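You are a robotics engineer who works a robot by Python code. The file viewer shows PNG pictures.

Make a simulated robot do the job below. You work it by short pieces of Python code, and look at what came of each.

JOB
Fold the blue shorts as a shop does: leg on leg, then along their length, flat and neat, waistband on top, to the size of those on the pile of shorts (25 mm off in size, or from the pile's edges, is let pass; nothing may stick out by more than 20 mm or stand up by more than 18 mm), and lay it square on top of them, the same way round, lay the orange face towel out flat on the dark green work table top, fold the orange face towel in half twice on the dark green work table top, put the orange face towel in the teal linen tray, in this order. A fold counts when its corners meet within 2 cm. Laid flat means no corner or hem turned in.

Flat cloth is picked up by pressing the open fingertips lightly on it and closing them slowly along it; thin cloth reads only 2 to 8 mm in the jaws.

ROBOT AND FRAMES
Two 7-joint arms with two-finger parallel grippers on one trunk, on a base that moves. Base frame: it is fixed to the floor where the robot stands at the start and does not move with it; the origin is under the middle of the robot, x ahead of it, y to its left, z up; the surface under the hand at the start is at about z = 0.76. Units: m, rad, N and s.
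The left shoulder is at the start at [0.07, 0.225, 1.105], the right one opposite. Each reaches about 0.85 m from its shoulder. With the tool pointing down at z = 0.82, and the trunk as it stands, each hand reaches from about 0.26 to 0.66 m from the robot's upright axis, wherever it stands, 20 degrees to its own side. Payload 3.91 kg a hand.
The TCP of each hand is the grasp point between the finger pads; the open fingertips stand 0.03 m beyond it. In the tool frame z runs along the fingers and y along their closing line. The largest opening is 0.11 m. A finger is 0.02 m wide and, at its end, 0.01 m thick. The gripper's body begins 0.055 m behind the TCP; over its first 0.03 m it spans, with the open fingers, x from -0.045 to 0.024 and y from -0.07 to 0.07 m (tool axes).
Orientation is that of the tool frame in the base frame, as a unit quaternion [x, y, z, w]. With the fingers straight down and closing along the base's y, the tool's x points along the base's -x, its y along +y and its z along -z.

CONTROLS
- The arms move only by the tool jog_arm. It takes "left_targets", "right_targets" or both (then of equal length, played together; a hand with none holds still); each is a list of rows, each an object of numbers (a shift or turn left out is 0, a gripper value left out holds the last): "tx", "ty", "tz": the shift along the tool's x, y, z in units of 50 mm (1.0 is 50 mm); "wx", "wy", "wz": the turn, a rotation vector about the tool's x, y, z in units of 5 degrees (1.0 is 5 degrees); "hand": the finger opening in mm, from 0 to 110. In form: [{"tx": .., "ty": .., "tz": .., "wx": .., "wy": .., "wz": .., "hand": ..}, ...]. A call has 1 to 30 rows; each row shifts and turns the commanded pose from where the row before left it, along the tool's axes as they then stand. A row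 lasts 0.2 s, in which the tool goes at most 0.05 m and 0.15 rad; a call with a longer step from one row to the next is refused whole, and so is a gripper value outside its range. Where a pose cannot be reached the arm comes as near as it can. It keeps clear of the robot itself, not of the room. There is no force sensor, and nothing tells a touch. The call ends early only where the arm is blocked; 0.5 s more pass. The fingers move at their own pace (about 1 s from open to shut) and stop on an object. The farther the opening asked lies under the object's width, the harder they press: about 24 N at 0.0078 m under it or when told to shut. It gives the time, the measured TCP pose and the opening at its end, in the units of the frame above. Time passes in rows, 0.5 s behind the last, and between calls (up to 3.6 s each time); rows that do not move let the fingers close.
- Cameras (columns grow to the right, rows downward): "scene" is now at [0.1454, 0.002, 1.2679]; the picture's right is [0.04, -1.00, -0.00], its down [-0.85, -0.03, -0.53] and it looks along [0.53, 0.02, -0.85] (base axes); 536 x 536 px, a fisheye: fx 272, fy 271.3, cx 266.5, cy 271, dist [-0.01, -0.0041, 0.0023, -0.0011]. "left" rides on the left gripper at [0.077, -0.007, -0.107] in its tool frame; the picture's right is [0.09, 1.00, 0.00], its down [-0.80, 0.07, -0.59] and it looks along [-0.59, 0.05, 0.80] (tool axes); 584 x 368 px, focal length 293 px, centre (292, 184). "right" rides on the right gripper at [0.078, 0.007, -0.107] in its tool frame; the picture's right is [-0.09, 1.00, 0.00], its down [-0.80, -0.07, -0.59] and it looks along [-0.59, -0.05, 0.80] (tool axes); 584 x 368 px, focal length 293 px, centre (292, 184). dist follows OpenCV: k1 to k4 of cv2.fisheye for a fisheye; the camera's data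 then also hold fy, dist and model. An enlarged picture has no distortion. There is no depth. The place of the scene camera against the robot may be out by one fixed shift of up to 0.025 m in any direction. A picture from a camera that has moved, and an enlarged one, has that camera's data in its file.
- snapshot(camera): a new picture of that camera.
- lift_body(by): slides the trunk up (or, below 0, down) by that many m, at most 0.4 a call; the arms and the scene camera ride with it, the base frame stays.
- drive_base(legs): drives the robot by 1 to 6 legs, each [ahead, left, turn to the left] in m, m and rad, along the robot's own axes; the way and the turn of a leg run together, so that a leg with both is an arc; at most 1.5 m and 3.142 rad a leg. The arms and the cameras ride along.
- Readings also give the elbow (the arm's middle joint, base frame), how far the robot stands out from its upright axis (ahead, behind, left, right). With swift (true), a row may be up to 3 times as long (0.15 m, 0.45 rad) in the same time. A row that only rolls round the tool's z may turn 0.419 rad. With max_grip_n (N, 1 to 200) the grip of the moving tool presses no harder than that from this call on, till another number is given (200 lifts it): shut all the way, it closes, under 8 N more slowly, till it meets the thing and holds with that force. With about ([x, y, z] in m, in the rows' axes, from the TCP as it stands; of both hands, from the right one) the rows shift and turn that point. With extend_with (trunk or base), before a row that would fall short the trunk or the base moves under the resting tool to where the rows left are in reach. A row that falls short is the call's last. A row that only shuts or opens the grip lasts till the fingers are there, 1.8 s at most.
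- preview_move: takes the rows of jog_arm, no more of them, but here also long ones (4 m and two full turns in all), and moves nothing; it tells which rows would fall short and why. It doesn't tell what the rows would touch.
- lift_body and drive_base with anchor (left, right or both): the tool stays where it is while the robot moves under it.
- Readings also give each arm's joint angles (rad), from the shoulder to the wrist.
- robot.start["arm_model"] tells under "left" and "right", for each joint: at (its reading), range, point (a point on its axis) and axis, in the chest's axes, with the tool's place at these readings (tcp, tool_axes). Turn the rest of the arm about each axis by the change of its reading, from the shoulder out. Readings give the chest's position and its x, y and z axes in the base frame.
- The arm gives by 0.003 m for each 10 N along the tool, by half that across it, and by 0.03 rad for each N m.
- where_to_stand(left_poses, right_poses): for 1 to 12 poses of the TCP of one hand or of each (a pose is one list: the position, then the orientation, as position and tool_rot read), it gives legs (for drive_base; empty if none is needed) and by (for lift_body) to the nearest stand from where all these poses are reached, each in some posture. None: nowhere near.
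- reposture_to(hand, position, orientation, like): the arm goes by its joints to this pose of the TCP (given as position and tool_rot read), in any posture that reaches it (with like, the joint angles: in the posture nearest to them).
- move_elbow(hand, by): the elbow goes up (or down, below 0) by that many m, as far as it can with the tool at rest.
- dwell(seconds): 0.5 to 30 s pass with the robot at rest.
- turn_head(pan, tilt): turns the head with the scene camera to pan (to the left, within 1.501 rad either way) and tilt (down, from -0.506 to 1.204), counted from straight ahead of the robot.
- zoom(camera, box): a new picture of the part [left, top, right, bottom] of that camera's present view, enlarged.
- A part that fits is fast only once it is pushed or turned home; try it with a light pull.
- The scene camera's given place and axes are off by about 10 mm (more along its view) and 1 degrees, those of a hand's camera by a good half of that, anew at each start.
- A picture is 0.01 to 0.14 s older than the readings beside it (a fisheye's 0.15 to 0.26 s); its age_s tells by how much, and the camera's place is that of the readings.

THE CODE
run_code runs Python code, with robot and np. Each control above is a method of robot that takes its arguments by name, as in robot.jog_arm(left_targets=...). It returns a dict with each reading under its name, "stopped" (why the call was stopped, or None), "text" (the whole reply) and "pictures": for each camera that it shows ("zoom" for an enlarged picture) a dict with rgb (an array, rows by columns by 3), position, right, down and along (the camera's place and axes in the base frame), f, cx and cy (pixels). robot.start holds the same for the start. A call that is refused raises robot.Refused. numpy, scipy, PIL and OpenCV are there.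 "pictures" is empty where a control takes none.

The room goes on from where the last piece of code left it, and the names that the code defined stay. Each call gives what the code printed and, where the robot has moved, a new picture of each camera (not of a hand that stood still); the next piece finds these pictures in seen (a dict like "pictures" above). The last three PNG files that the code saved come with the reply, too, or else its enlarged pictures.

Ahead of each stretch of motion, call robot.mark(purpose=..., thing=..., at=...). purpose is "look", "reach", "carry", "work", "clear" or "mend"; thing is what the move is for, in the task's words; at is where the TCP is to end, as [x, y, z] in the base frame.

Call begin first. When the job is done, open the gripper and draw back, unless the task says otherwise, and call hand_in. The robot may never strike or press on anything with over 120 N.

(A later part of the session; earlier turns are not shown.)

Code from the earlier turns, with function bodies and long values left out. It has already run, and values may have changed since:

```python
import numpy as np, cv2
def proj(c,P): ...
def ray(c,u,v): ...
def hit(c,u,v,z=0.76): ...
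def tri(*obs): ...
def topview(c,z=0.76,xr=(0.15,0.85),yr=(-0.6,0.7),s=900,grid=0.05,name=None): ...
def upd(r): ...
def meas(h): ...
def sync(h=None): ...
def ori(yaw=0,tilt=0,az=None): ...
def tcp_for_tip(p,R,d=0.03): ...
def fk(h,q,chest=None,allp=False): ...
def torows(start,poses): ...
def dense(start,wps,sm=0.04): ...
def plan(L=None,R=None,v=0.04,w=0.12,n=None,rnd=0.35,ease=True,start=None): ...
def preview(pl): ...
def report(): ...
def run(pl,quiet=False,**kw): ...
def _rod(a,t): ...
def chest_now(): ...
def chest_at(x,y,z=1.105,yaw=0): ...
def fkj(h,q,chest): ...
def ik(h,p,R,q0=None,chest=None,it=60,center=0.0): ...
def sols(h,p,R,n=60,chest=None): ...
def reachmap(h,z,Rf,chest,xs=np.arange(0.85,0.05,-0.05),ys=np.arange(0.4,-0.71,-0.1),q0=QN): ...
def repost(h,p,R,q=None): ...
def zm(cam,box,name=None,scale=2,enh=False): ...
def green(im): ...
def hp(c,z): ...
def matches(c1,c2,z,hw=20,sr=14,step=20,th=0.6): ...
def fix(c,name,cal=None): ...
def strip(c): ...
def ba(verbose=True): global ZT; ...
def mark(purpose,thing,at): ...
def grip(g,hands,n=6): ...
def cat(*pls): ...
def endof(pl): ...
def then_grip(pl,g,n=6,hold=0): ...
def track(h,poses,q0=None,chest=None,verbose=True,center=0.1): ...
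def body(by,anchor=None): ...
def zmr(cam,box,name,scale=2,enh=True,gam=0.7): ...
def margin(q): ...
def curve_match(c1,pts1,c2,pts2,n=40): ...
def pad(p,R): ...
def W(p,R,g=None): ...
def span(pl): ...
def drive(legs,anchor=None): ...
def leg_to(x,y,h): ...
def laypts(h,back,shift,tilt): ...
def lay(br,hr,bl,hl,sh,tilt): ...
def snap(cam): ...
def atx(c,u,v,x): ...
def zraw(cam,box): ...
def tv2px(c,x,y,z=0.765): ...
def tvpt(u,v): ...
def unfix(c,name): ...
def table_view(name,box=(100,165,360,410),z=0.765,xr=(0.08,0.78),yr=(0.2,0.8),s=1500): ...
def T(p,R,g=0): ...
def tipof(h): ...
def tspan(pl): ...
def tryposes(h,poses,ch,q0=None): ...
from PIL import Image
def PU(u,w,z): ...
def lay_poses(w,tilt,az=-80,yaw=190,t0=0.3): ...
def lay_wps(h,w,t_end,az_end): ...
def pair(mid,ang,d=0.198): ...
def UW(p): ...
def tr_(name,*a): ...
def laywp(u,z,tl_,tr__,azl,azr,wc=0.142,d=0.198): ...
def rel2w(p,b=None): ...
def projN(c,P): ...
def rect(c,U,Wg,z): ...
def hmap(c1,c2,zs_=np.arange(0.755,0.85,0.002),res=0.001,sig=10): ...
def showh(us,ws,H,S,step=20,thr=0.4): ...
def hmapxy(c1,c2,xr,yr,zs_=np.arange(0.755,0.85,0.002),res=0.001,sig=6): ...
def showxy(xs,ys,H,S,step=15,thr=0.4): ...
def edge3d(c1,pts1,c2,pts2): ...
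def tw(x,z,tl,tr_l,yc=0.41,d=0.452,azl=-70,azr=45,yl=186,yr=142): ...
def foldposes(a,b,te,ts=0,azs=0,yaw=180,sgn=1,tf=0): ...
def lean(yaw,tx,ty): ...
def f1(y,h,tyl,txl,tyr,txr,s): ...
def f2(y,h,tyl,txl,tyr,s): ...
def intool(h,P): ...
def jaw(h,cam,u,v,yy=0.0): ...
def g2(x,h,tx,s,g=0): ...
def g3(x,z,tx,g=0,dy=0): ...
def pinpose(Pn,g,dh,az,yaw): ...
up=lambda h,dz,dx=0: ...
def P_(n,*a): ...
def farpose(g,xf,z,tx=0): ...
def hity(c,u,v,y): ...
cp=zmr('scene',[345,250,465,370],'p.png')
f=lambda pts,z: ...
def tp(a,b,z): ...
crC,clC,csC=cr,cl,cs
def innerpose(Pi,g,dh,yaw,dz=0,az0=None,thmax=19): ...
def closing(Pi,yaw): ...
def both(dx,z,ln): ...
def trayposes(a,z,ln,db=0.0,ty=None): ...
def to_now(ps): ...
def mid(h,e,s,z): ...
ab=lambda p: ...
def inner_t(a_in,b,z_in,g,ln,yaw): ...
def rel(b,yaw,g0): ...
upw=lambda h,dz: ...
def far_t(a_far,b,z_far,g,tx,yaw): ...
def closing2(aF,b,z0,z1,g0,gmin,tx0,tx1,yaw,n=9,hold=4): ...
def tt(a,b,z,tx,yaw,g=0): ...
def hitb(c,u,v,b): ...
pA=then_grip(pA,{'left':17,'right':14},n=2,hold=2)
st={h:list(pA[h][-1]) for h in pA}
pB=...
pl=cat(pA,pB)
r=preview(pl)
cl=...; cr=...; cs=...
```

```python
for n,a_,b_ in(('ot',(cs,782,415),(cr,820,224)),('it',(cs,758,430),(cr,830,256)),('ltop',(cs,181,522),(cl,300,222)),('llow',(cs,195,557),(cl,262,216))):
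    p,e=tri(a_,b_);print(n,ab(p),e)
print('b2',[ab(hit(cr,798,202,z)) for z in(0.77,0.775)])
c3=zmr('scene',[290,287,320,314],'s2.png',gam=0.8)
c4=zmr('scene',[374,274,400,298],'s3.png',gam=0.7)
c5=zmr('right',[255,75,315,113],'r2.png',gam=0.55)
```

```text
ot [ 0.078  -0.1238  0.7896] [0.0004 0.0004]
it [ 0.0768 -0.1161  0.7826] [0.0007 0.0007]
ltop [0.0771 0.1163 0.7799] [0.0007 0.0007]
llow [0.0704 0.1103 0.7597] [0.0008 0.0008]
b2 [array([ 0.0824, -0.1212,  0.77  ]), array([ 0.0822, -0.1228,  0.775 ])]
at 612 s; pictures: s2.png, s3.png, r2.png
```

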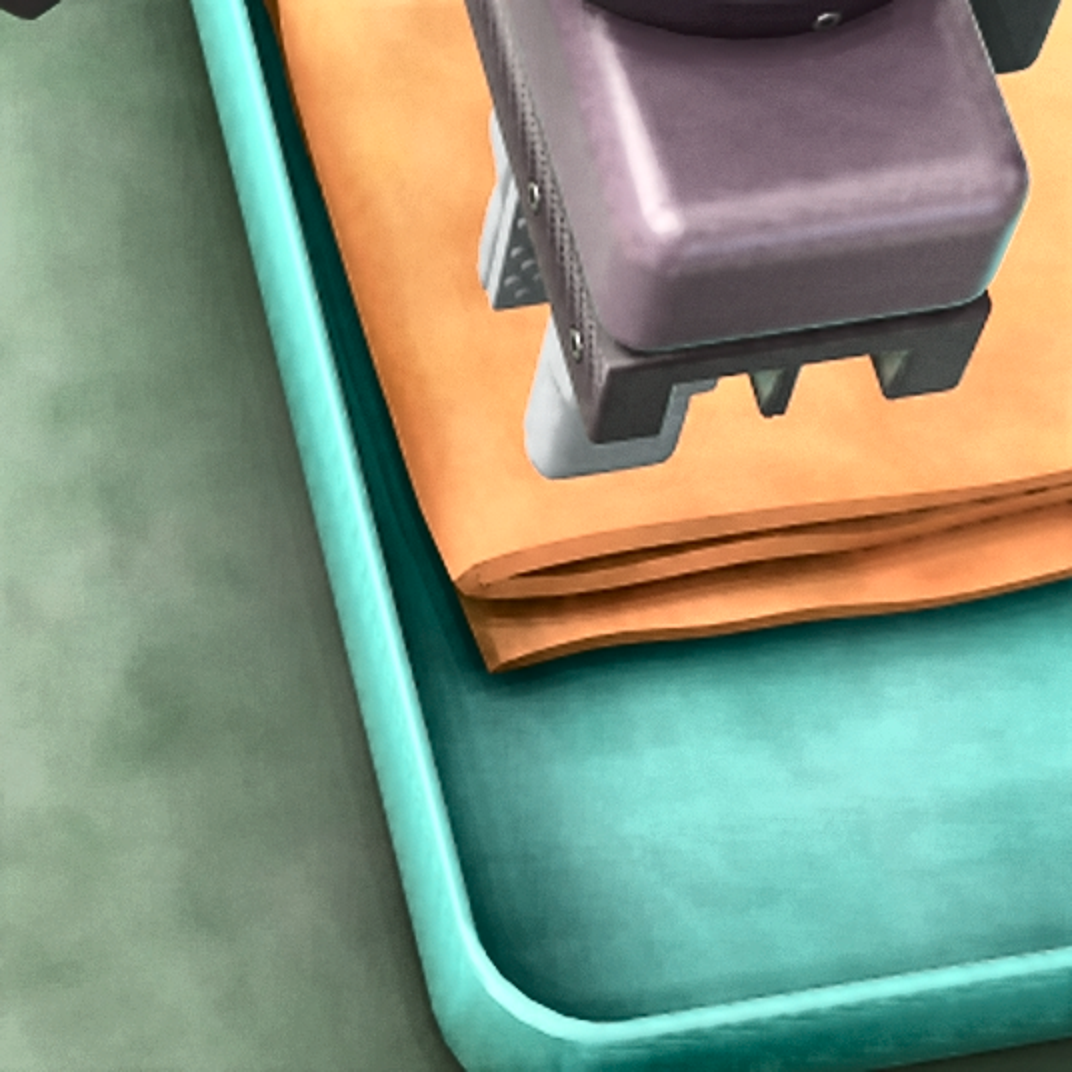

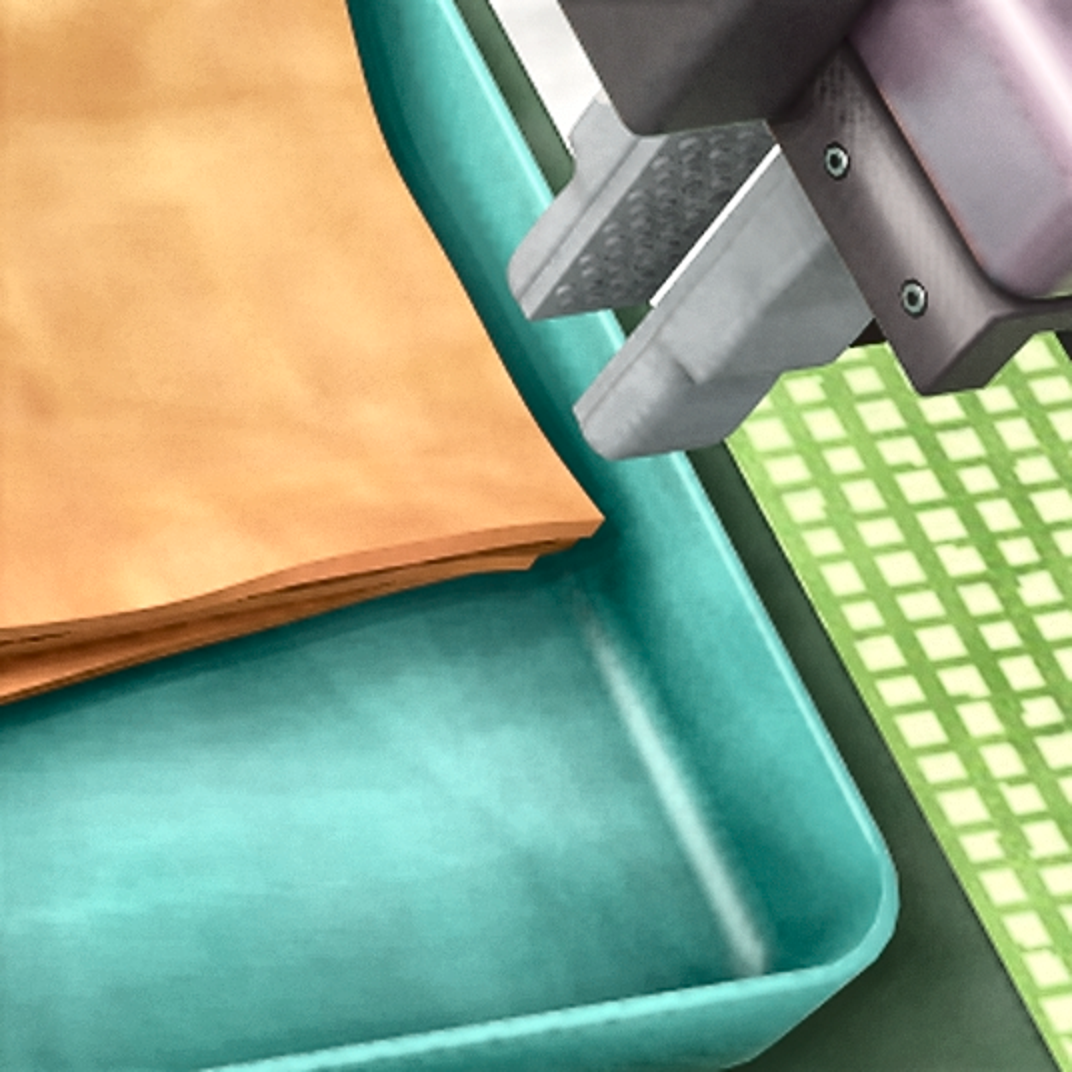

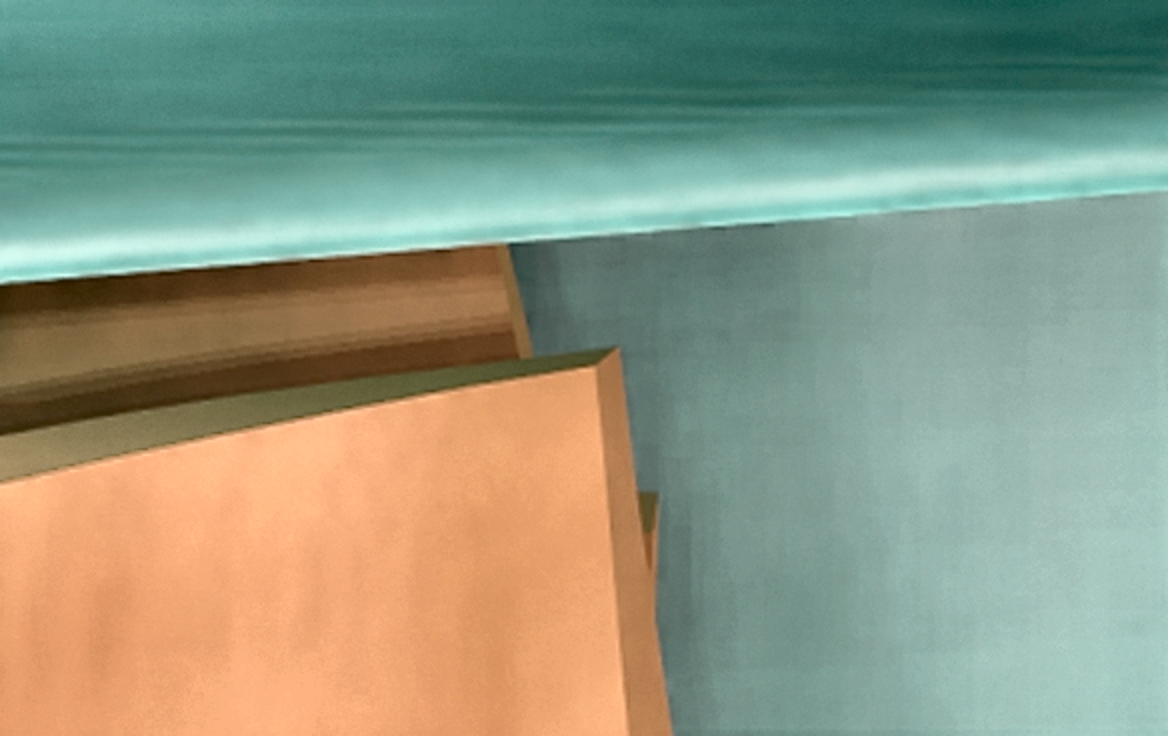

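```python
c6=zmr('right',[70,85,190,161],'r3.png',gam=0.55);c7=zmr('scene',[355,232,385,260],'s4.png',gam=0.8)
pA=plan(L=[tt(0.080,0.1095,0.797,0,270),tt(0.078,0.110,0.772,0,270)],R=[tt(0.082,-0.1145,0.802,0,90),tt(0.080,-0.1145,0.774,0,90)],v=[0.009,0.007])
pA=then_grip(pA,0,n=1,hold=4)
st={h:list(pA[h][-1]) for h in pA}
pB=plan(L=[tt(0.078,0.110,0.805,0,270),tt(0.06,0.108,0.85,8,270,25)],R=[tt(0.080,-0.1145,0.807,0,90),tt(0.06,-0.105,0.85,8,90,25)],v=[0.012,0.022],start=st)
r=preview(cat(pA,pB))
if 'every row' in r['text']:
    mark('work','orange face towel: pat the corners flat',pA['right'][-1][0])
    run(pA,quiet=True);print(ab(tipof('left')),ab(tipof('right')))
    mark('clear','orange face towel',pB['right'][-1][0])
    run(pB)
    c5=zmr('right',[220,65,300,115],'r2.png',gam=0.55);c8=zmr('left',[270,55,350,105],'l2.png',gam=0.75)
    cs=zmr('scene',[280,235,400,325],'s.png')
```

```text
22 rows: every row is in reach
[0.0798 0.1087 0.7741] [ 0.0808 -0.1145  0.7757]
left [ 0.4021 -0.4126  0.8803] err [ 0.8 -1.1  0.6] rot err 0.1 open 0.0254 q [ 1.8  -0.06 -1.91  1.67 -1.24  0.06  1.94]
right [ 0.4163 -0.6231  0.882 ] err [0.3 0.9 2.3] rot err 0.3 open 0.0249 q [ 1.81  1.12 -1.97  2.   -1.24 -0.07  0.63]
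t 617.2 base [0.0113, -0.2799, -0.15] chest [0.0159, -0.2816, 1.1811]
at 617 s; pictures: scene, right, left, r2.png, l2.png, s.png
```

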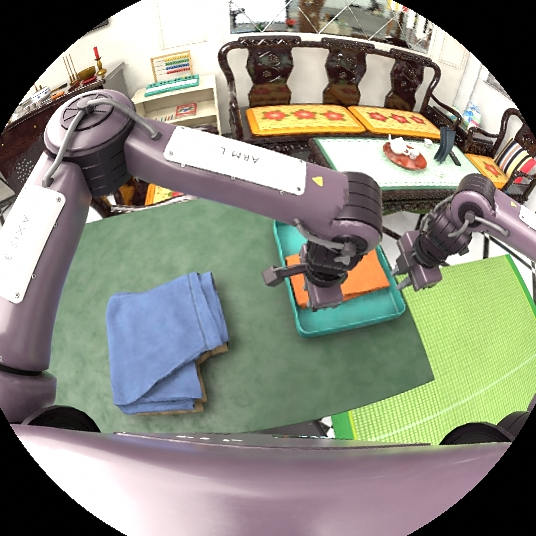

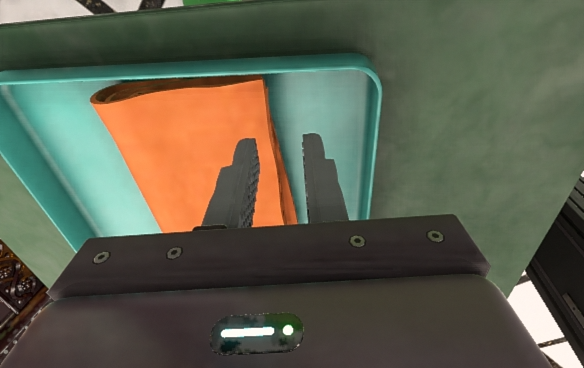

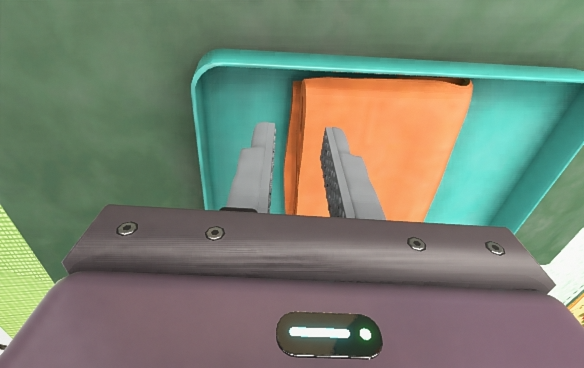

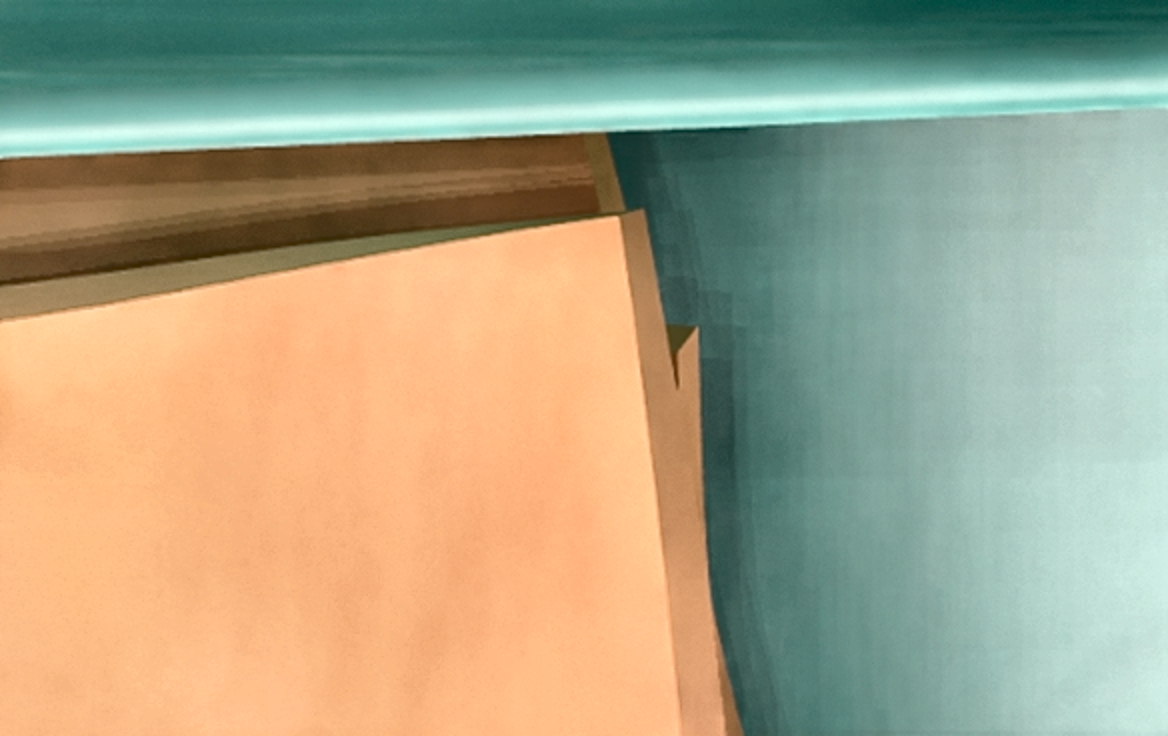

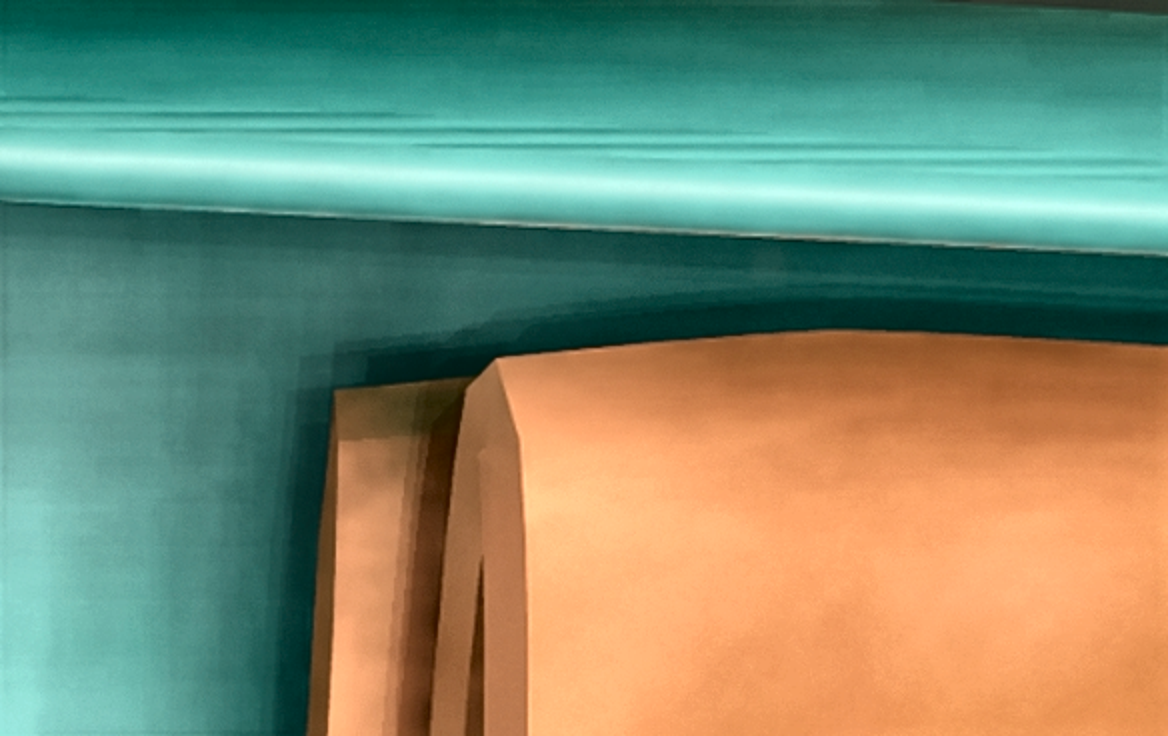

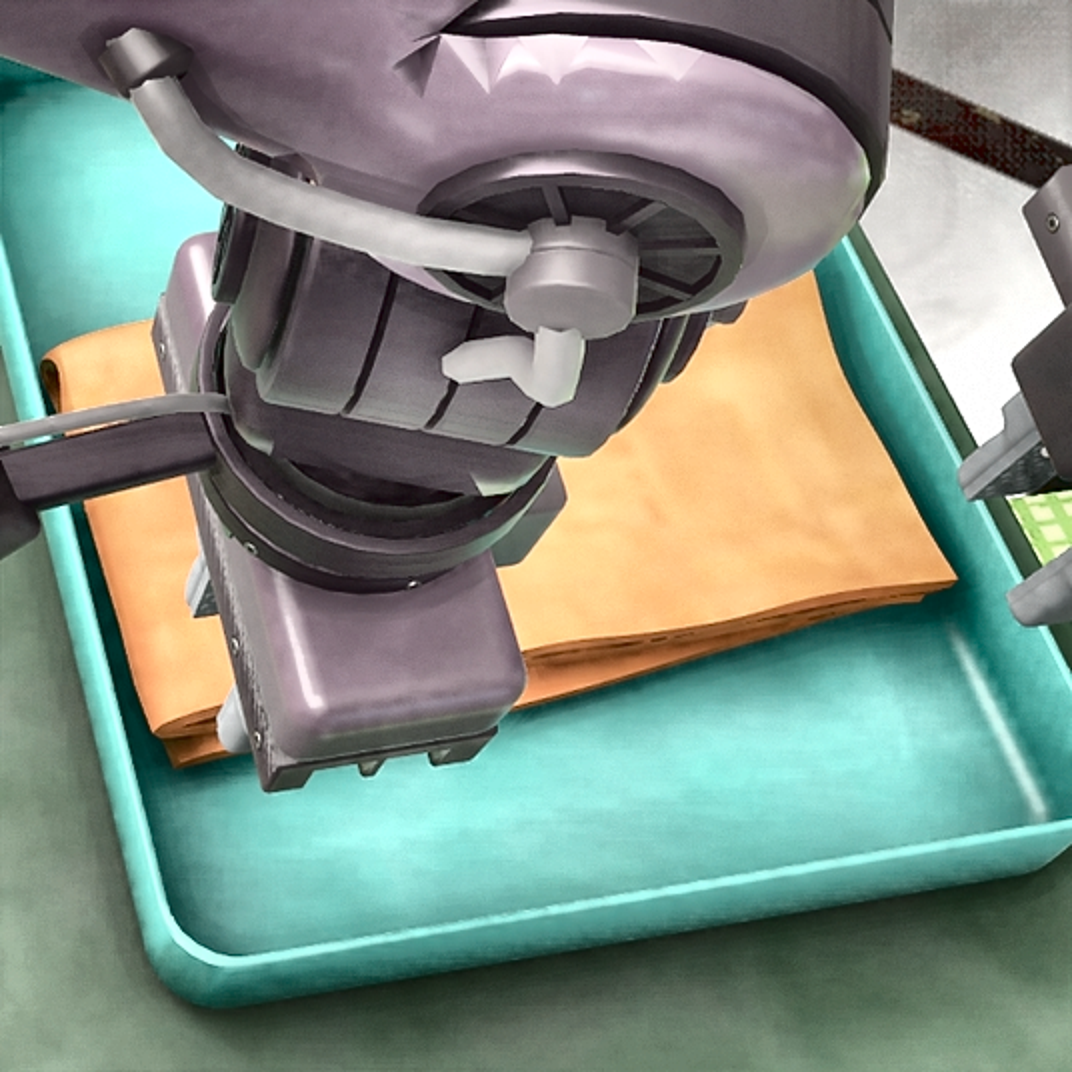

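```python
for n,a_,b_ in(('ot',(cs,958,580),(c5,621,215)),('it',(cs,922,602),(c5,697,327)),('ltop',(cs,153,731),(c8,497,358)),('llow',(cs,173,768),(c8,335,390))):
    p,e=tri(a_,b_);print(n,ab(p),e)
c9=zmr('right',[80,65,200,141],'r4.png',gam=0.55)
Image.fromarray(c6['rgb']).save('r3.png');Image.fromarray(c7['rgb']).save('s4.png')
```

```text
ot [ 0.0791 -0.1241  0.7882] [0.0007 0.0007]
it [ 0.0779 -0.1159  0.7797] [0.0008 0.0008]
ltop [0.0802 0.1163 0.7675] [0.0004 0.0004]
llow [0.0746 0.1097 0.7516] [0.0001 0.0001]
at 617 s; pictures: r4.png, r3.png, s4.png
```

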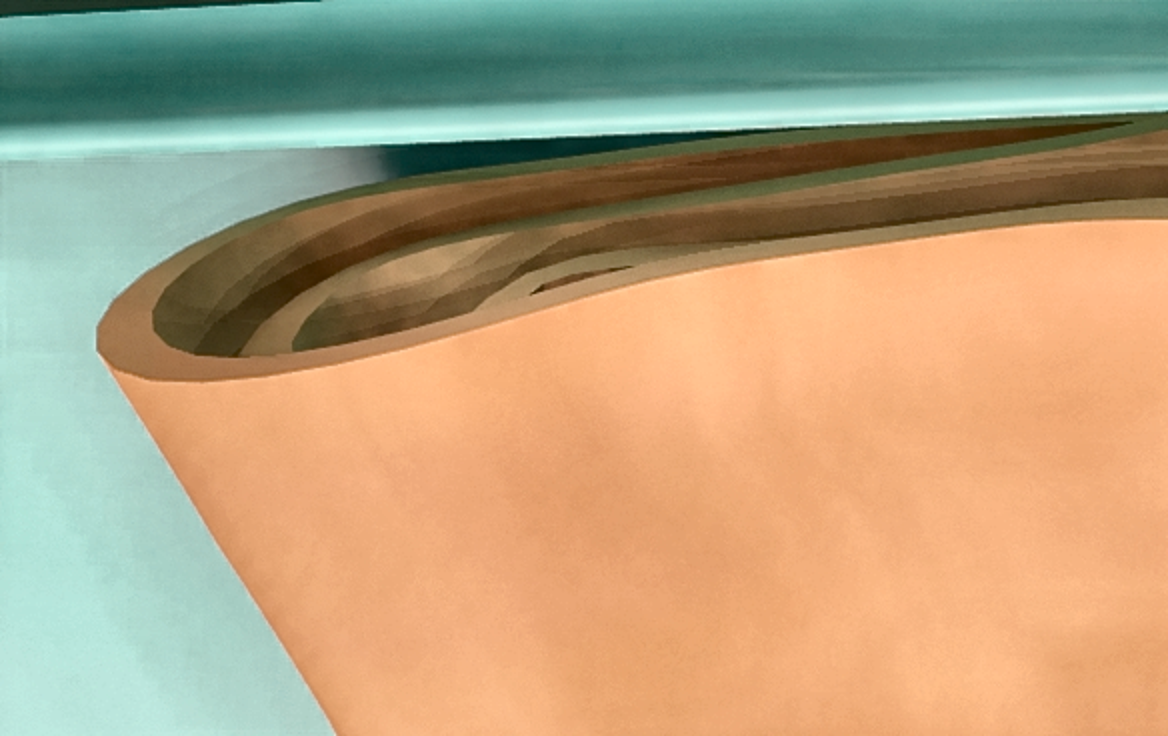

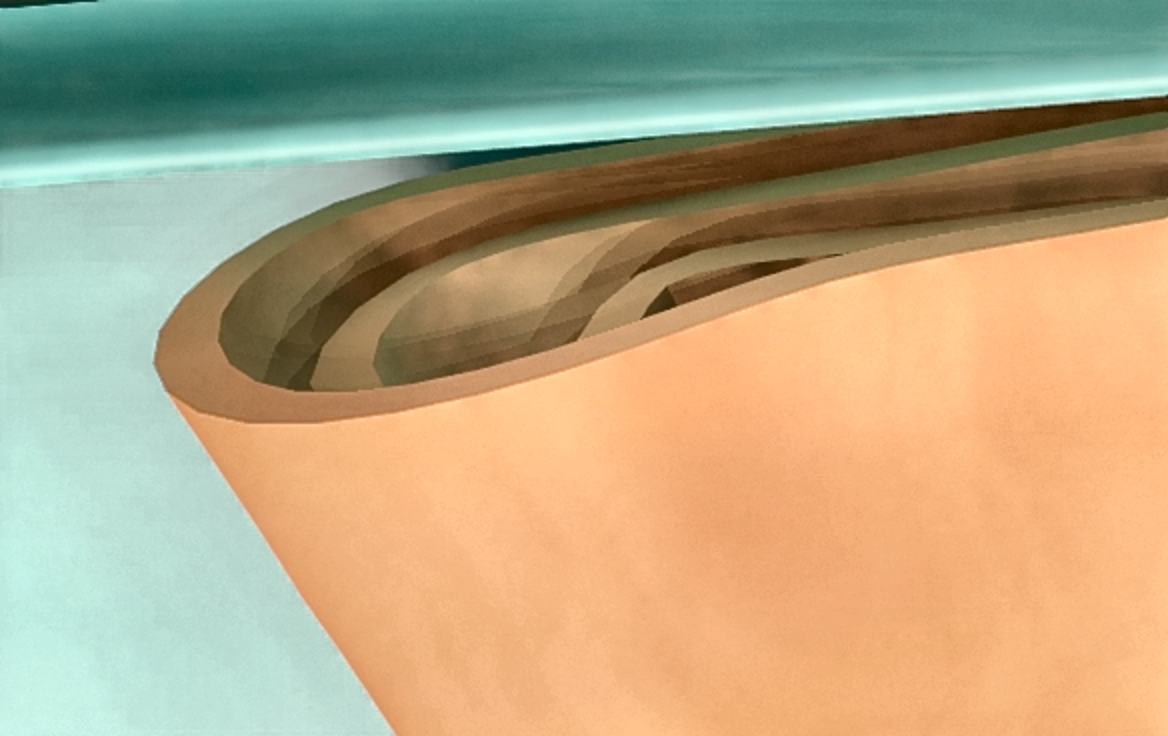

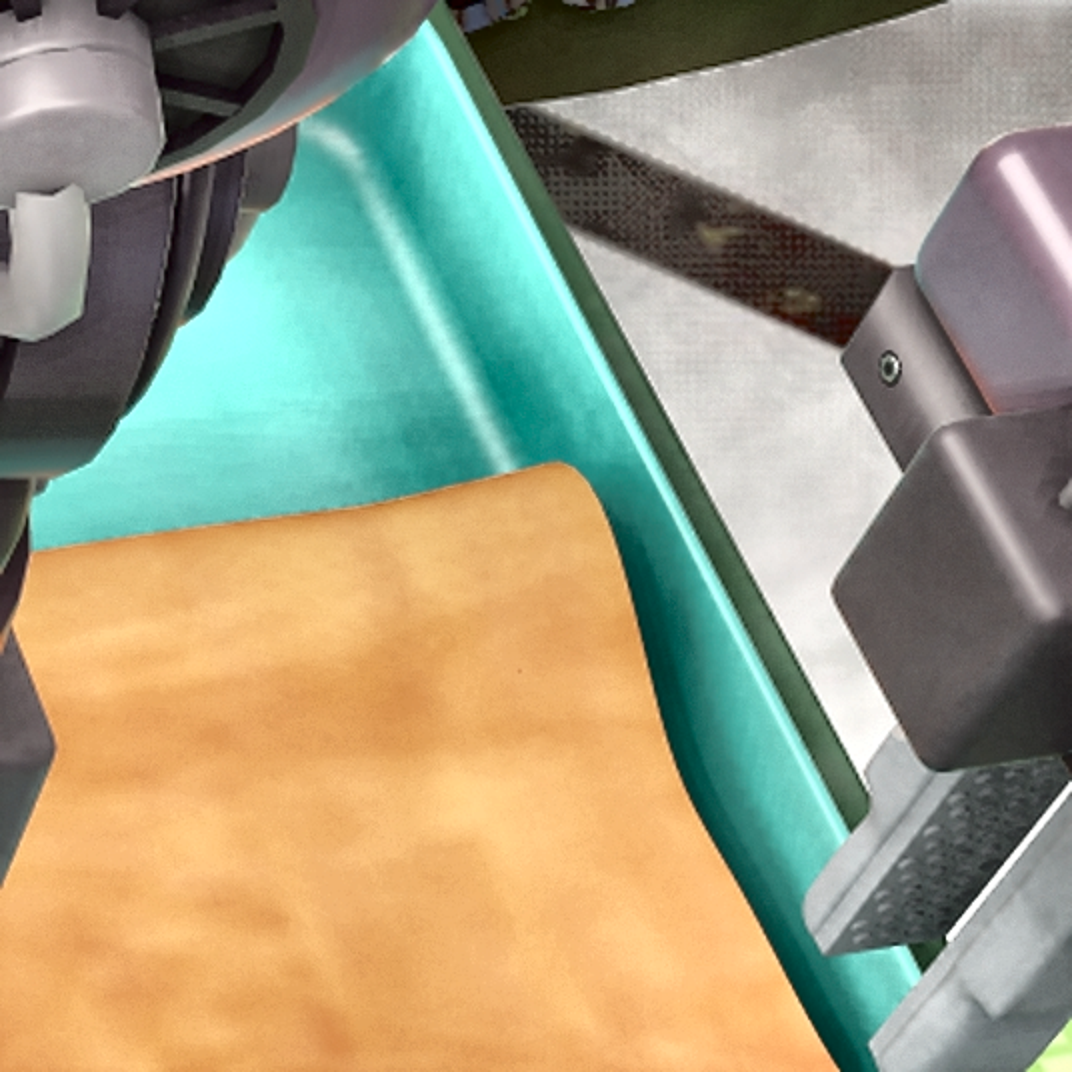

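```python
p,e=tri((c6,155,362),(c9,97,345));print('apex',ab(p),e)
p,e=tri((c6,219,340),(c9,153,326));print('apex in',ab(p),e)
pts=edge3d(c7,[(560,461),(590,483),(612,530),(640,620),(675,760),(740,900),(835,1065)],c6,[(165,385),(195,410),(250,423),(320,423),(420,407),(550,372),(700,322),(850,275),(1000,245),(1160,220)])
print([ab(q) for q in pts])
for b in(-0.117,-0.121):
    tr=[hitb(c6,u,v,b) for u,v in[(660,146),(520,167),(420,190),(330,222),(250,268),(200,312),(187,350),(205,385),(260,406),(340,405),(450,383),(570,355),(700,310),(850,265),(1000,234),(1160,211)]]
    print(b,[ab(q)[[0,2]].round(3).tolist() for q in tr])
```

```text
apex [ 0.2057 -0.1205  0.8072] [0.0008 0.0008]
apex in [ 0.2026 -0.1209  0.8048] [0.0007 0.0007]
(560, 461) [ 0.5716 -0.6257  0.8017] [0.001 0.001]
(590, 483) [ 0.5635 -0.6262  0.8073] [0. 0.]
(612, 530) [ 0.5529 -0.6264  0.8077] [0. 0.]
(640, 620) [ 0.5381 -0.6285  0.8018] [0. 0.]
(675, 760) [ 0.5163 -0.631   0.7913] [0. 0.]
(740, 900) [ 0.4982 -0.6343  0.7883] [0.0075 0.0075]
(835, 1065) [ 0.4818 -0.6391  0.7899] [0.0226 0.0226]
[array([ 0.2109, -0.1175,  0.8017]), array([ 0.2028, -0.1174,  0.8073]), array([ 0.1922, -0.1169,  0.8077]), array([ 0.1773, -0.118 ,  0.8018]), array([ 0.1554, -0.119 ,  0.7913]), array([ 0.1371, -0.121 ,  0.7883]), array([ 0.1204, -0.1246,  0.7899])]
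-0.117 [[0.194, 0.758], [0.205, 0.76], [0.211, 0.764], [0.215, 0.77], [0.217, 0.778], [0.216, 0.787], [0.213, 0.794], [0.208, 0.801], [0.202, 0.805], [0.196, 0.806], [0.189, 0.804], [0.183, 0.8], [0.176, 0.794], [0.168, 0.788], [0.158, 0.784], [0.147, 0.782]]
-0.121 [[0.188, 0.77], [0.197, 0.772], [0.203, 0.776], [0.207, 0.781], [0.209, 0.79], [0.208, 0.798], [0.205, 0.804], [0.2, 0.811], [0.194, 0.815], [0.189, 0.816], [0.183, 0.814], [0.176, 0.81], [0.17, 0.804], [0.163, 0.798], [0.154, 0.795], [0.143, 0.793]]
at 617 s; pictures: none, as the robot has not moved
```

```python
pl=plan(L=[T([0.375,-0.37,0.90],ori(270,12,0),50),T([0.35,-0.14,0.96],ori(262,15,0),80)],R=[T([0.39,-0.63,0.90],ori(90,12,0),50),T([0.29,-0.66,0.96],ori(80,15,-20),80)],v=[0.03,0.04])
r=preview(pl)
if 'every row' in r['text']:
    mark('clear','orange face towel',pl['right'][-1][0])
    run(pl)
    cs=zmr('scene',[265,205,415,345],'s.png')
    cw=zmr('scene',[90,255,250,425],'p.png')
```

```text
10 rows: left hand would fall short: row 8, 9, 10 (row 8: joint 4, 5 at its end (1 is at the shoulder); short by 0.013 m and 0.0 rad; the last pose is in reach with the trunk moved by -0.15 m; with extend_with the robot looks for a place from which the rows are in reach)
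right hand would fall short: row 8, 9, 10 (row 8: joint 3, 5 at its end (1 is at the shoulder); short by 0.02 m and 0.035 rad; the last pose is in reach with the trunk moved by 0.05 m; with extend_with the robot looks for a place from which the rows are in reach)
at 617 s; pictures: scene
```

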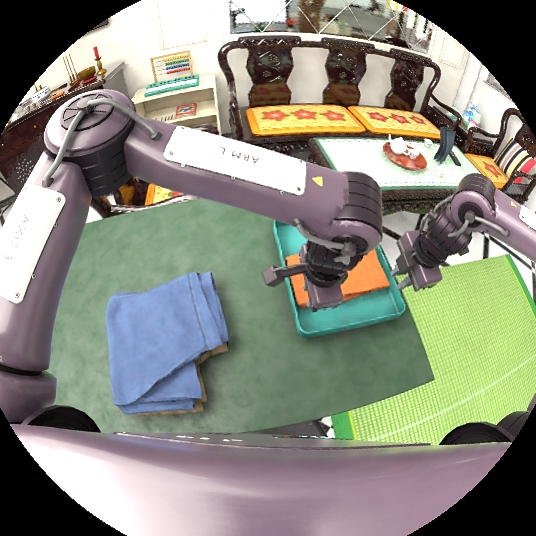

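```python
ok=False
for eL_,eR_ in(((0.43,-0.22,0.96),(0.38,-0.70,0.96)),((0.45,-0.24,0.95),(0.40,-0.70,0.94))):
    pl=plan(L=[T([0.41,-0.385,0.90],ori(272,8,0),50),T(eL_,ori(265,8,0),80)],R=[T([0.41,-0.64,0.90],ori(92,8,0),50),T(eR_,ori(85,8,-20),80)],v=[0.03,0.04])
    r=preview(pl)
    if 'every row' in r['text']: ok=True;break
if ok:
    mark('clear','orange face towel',pl['right'][-1][0])
    run(pl)
    cs=zmr('scene',[265,205,415,345],'s.png')
    cw=zmr('scene',[90,255,250,425],'p.png')
```

```text
8 rows: every row is in reach
left [ 0.4275 -0.2207  0.9892] err [ 1.7 -0.7 -0.5] rot err 0.2 open 0.0798 q [ 2.23  0.6  -2.    2.2  -1.24  0.27  1.6 ]
right [ 0.3757 -0.6988  0.9917] err [-0.4 -0.2  2. ] rot err 0.2 open 0.08 q [ 2.54  1.28 -2.4   2.06 -1.47  0.16  0.63]
t 619.3 base [0.0113, -0.2799, -0.15] chest [0.016, -0.2798, 1.1771]
at 619 s; pictures: scene, right, left, s.png, p.png
```

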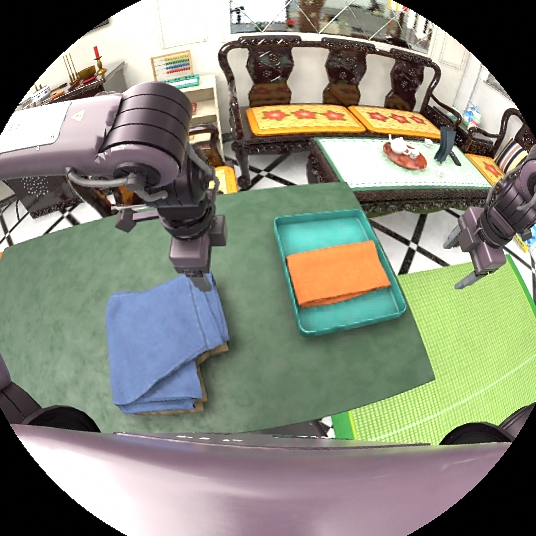

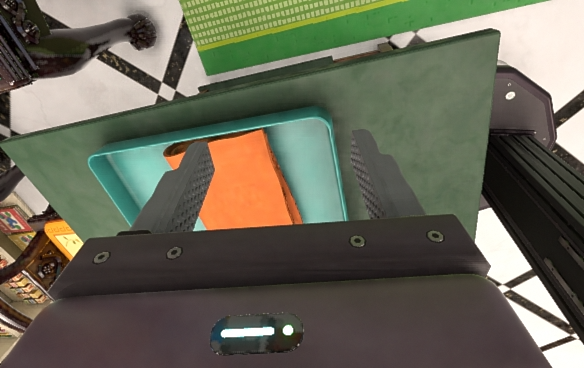

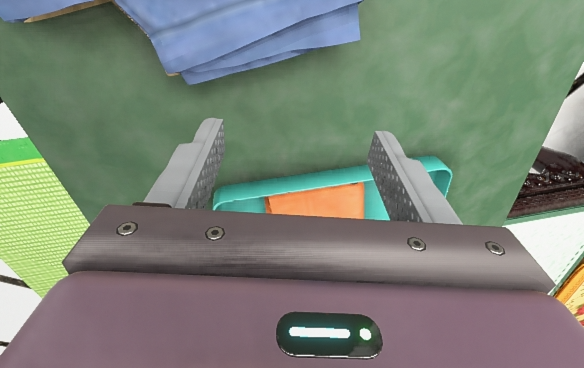

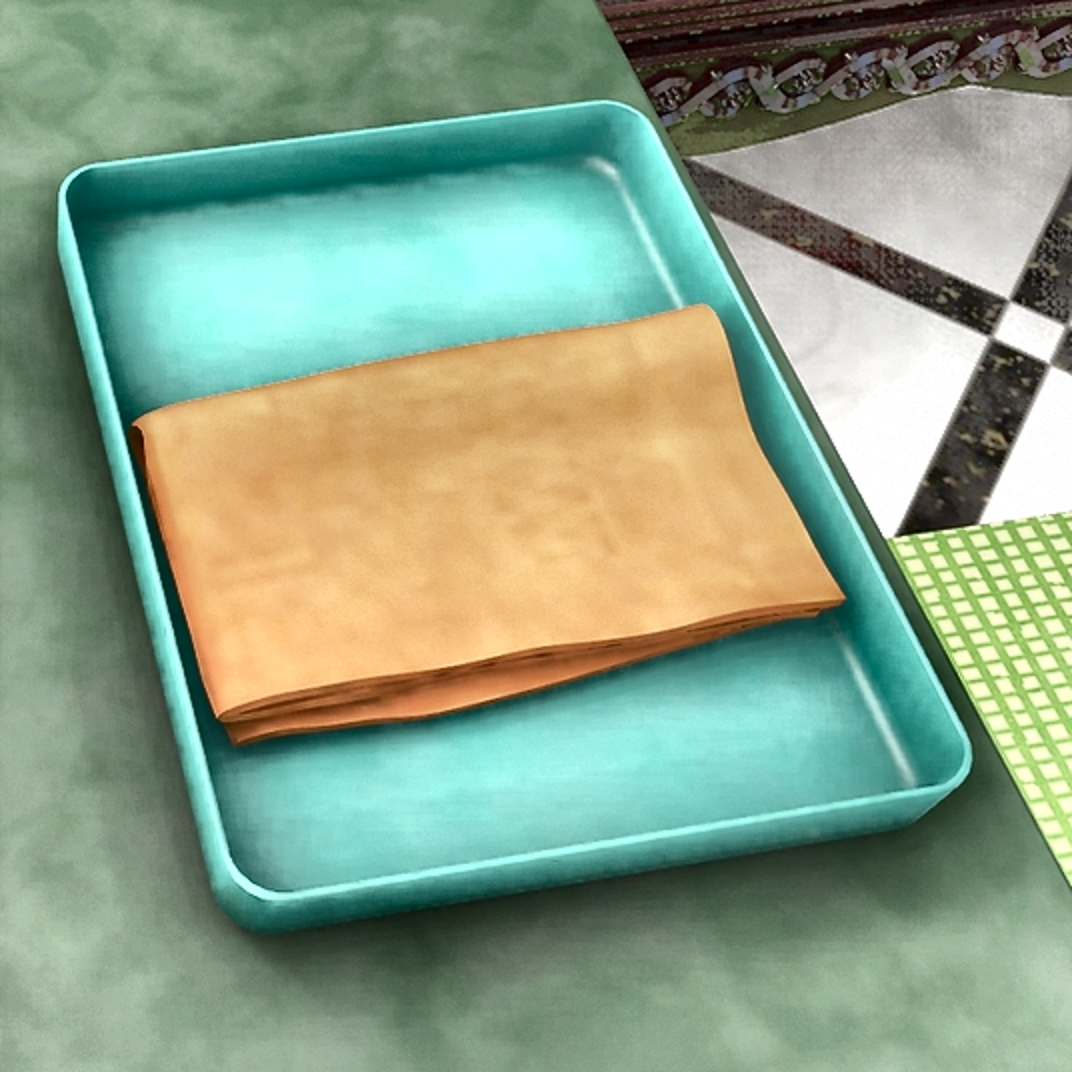

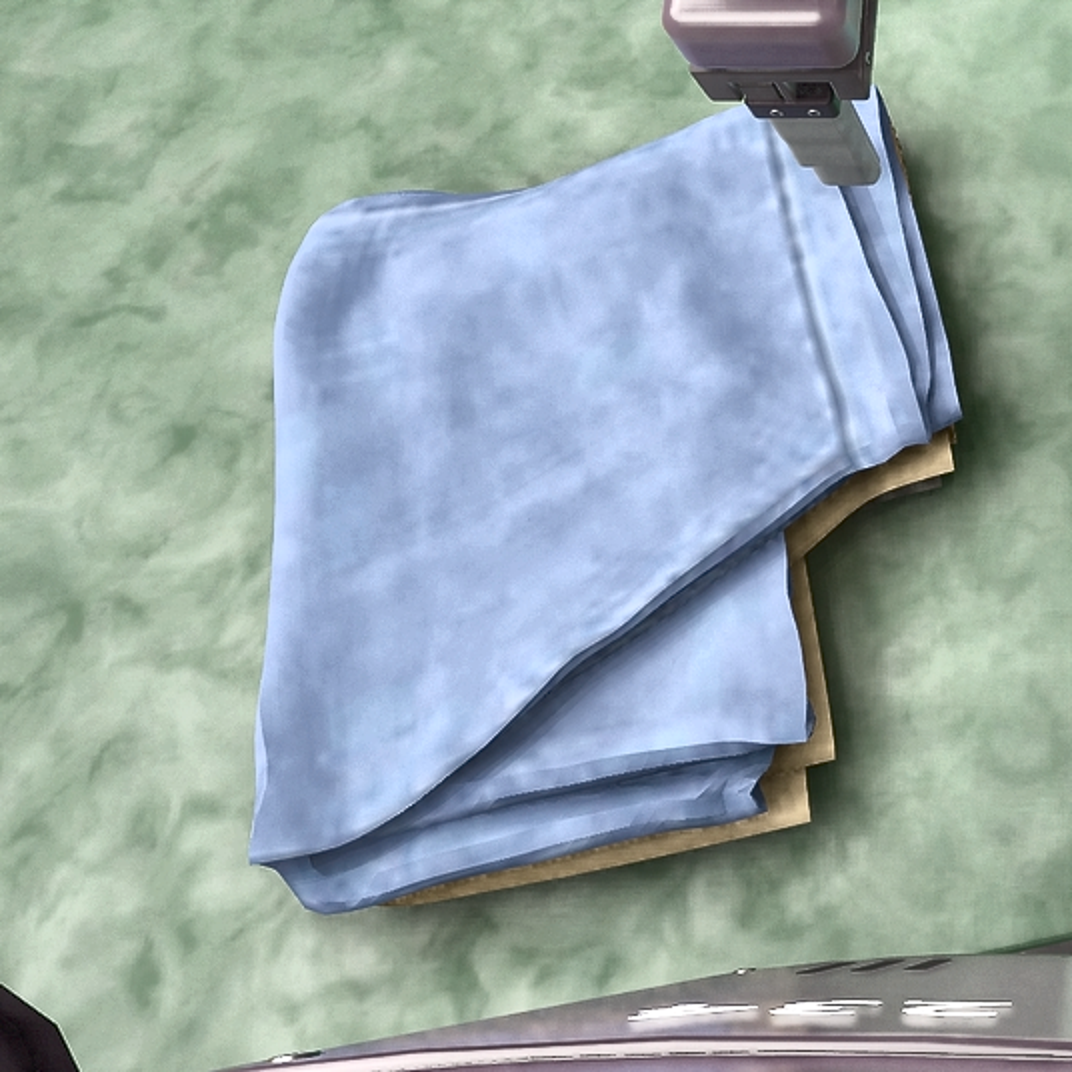

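```python
try:
    xs,ys,Hh,Ss=hmapxy(cp,cw,(0.18,0.53),(-0.25,0.08),zs_=np.arange(0.78,0.86,0.002),sig=8)
    showxy(xs,ys,Hh,Ss,step=20,thr=0.45)
except Exception as e: print('hmap',e)
print('tray rim now',[ab(hit(cs,u,v,0.797)) for u,v in[(300,897),(900,797),(130,470),(820,440)]])
a=topview(cp,0.805,(0.15,0.56),(-0.28,0.12),1400,0.05);b=topview(cw,0.805,(0.15,0.56),(-0.28,0.12),1400,0.05)
Image.fromarray(np.hstack([a,b])).save('t2.png')
c5=zmr('right',[225,110,305,170],'r2.png',gam=0.55)
```

```text
x\y    72   52   32   12   -8  -28  -48  -68  -88 -108 -128 -148 -168 -188 -208 -228
 522    .    .    .    .    .    .  812  826    .    .    .    .    .    .    .    .
 502    .    .    .    .    .    .    .    .    .    .    .    .    .    .    .    .
 482  810    .  858    .    .  780    .  854    .    .    .    .    .    .    .    .
 462  802    .    .    .    .  804  796  814  856  850    .    .    .    .    .    .
 442  804    .  848    .  826    .    .    .    .    .    .    .    .  804  802  794
 422  800    .    .    .    .    .    .    .    .    .    .    .  802  806  822  794
 402  850  802  816    .    .    .    .    .    .  808  804  802  802  802  822  790
 382  784    .    .    .    .    .    .    .  808  808  808  804  800  800  802  792
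 362  780    .    .    .    .  780    .  806  806  806  808  806  802  800  804    .
 342  794    .    .    .    .    .    .  808  840    .  810  806  802  802  806  816
 322  848    .    .    .    .    .    .  832  810  810  808  808  806  804  800  782
 302    .  858    .    .    .    .  808  808  806    .  810  812    .  786  804    .
 282    .    .    .  800  804  856  806  806  808  816  814  802  804    .    .    .
 262    .    .  848  842    .  808  810  812  816  814  802  802  802  800    .    .
 242    .    .    .    .  808  812  814  816  812  804  802  804  802  848  856  858
 222    .    .    .    .  808  810  814  814  794  792  798  810  808    .    .    .
 202  812    .    .  810  808  812  790  790  790  780  780    .    .  830  858    .
tray rim now [array([-0.0018,  0.1097,  0.797 ]), array([-0.0024, -0.1037,  0.797 ]), array([0.1758, 0.1303, 0.797 ]), array([ 0.1434, -0.1397,  0.797 ])]
at 619 s; pictures: t2.png, r2.png
```

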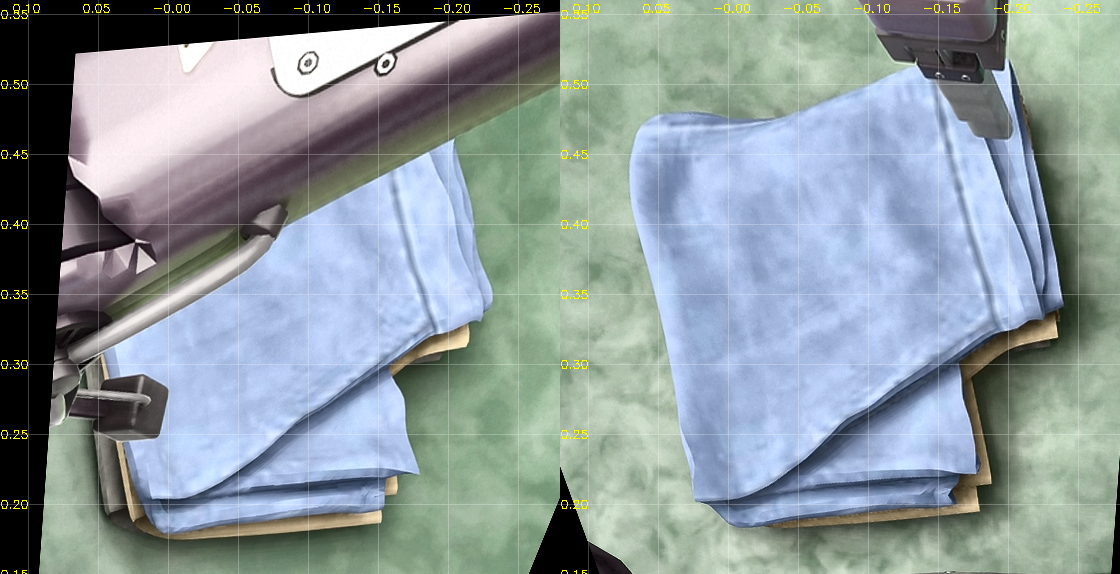

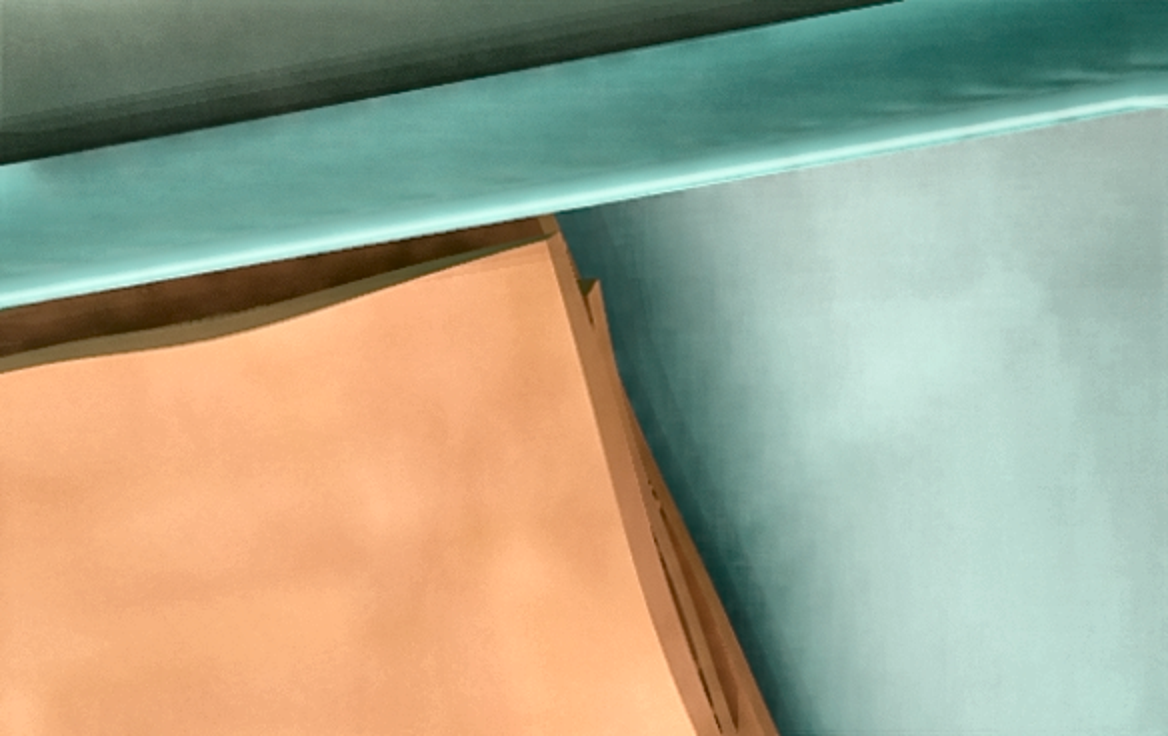

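```python
pts=edge3d(csC,[(934,329),(935,360),(931,420),(926,500),(920,580),(914,680)],crC,[(256,135),(270,152),(320,162),(400,164),(480,157),(560,141),(650,113),(740,85),(830,68),(950,65),(1060,63),(1165,45)])
mid=[(600,48),(450,73),(350,87),(300,100),(273,122),(282,143),(325,155),(400,158),(480,151),(560,135),(650,107),(740,79),(830,62),(950,58),(1060,56),(1160,39)]
for y in(0.163,0.165,0.167):
    tr=np.array([hity(crC,u,v,y) for u,v in mid]);full=np.vstack([[0.2126,y,tr[0,2]],tr,[0.2116,y,tr[-1,2]]])
    print(y,tr[:,[0,2]].round(3).tolist(),'L',np.linalg.norm(np.diff(full,axis=0),axis=1).sum().round(4))
mid2=[(660,146),(520,167),(420,190),(330,222),(250,268),(200,312),(187,350),(205,385),(260,406),(340,405),(450,383),(570,355),(700,310),(850,265),(1000,234),(1160,211)]
for b in(-0.117,-0.119,-0.121):
    tr=np.array([ab(hitb(c6,u,v,b)) for u,v in mid2]);full=np.vstack([tr,[0.079,b,tr[-1,2]]])
    print(b,'start',tr[0],'len',np.linalg.norm(np.diff(full,axis=0),axis=1).sum().round(4),'len+a0',(np.linalg.norm(np.diff(full,axis=0),axis=1).sum()+tr[0,0]).round(4))
```

```text
(934, 329) [0.343  0.1631 0.7942] [0. 0.]
(935, 360) [0.3294 0.1634 0.7991] [0. 0.]
(931, 420) [0.3109 0.164  0.7942] [0. 0.]
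(926, 500) [0.2877 0.1643 0.7857] [0. 0.]
(920, 580) [0.261  0.1662 0.7869] [0. 0.]
(914, 680) [0.2317 0.1682 0.7828] [0.0009 0.0009]
0.163 [[0.303, 0.766], [0.324, 0.766], [0.337, 0.766], [0.344, 0.768], [0.348, 0.776], [0.348, 0.784], [0.344, 0.791], [0.336, 0.797], [0.327, 0.799], [0.318, 0.798], [0.306, 0.793], [0.293, 0.788], [0.281, 0.787], [0.268, 0.793], [0.257, 0.798], [0.244, 0.798]] L 0.2962
0.165 [[0.301, 0.758], [0.323, 0.759], [0.336, 0.758], [0.343, 0.761], [0.348, 0.769], [0.348, 0.778], [0.343, 0.785], [0.335, 0.79], [0.326, 0.793], [0.316, 0.792], [0.304, 0.787], [0.29, 0.782], [0.278, 0.781], [0.265, 0.787], [0.253, 0.792], [0.24, 0.792]] L 0.2963
0.167 [[0.299, 0.751], [0.321, 0.752], [0.335, 0.751], [0.343, 0.754], [0.348, 0.762], [0.347, 0.771], [0.343, 0.779], [0.334, 0.784], [0.325, 0.787], [0.315, 0.786], [0.302, 0.781], [0.288, 0.775], [0.275, 0.774], [0.261, 0.78], [0.249, 0.786], [0.235, 0.786]] L 0.2964
-0.117 start [ 0.1944 -0.117   0.7576] len 0.1959 len+a0 0.3903
-0.119 start [ 0.191  -0.119   0.7639] len 0.1902 len+a0 0.3812
-0.121 start [ 0.1875 -0.121   0.7702] len 0.1845 len+a0 0.372
at 619 s; pictures: none, as the robot has not moved
```

Request:
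hand_in()

```text
Handed in.
```

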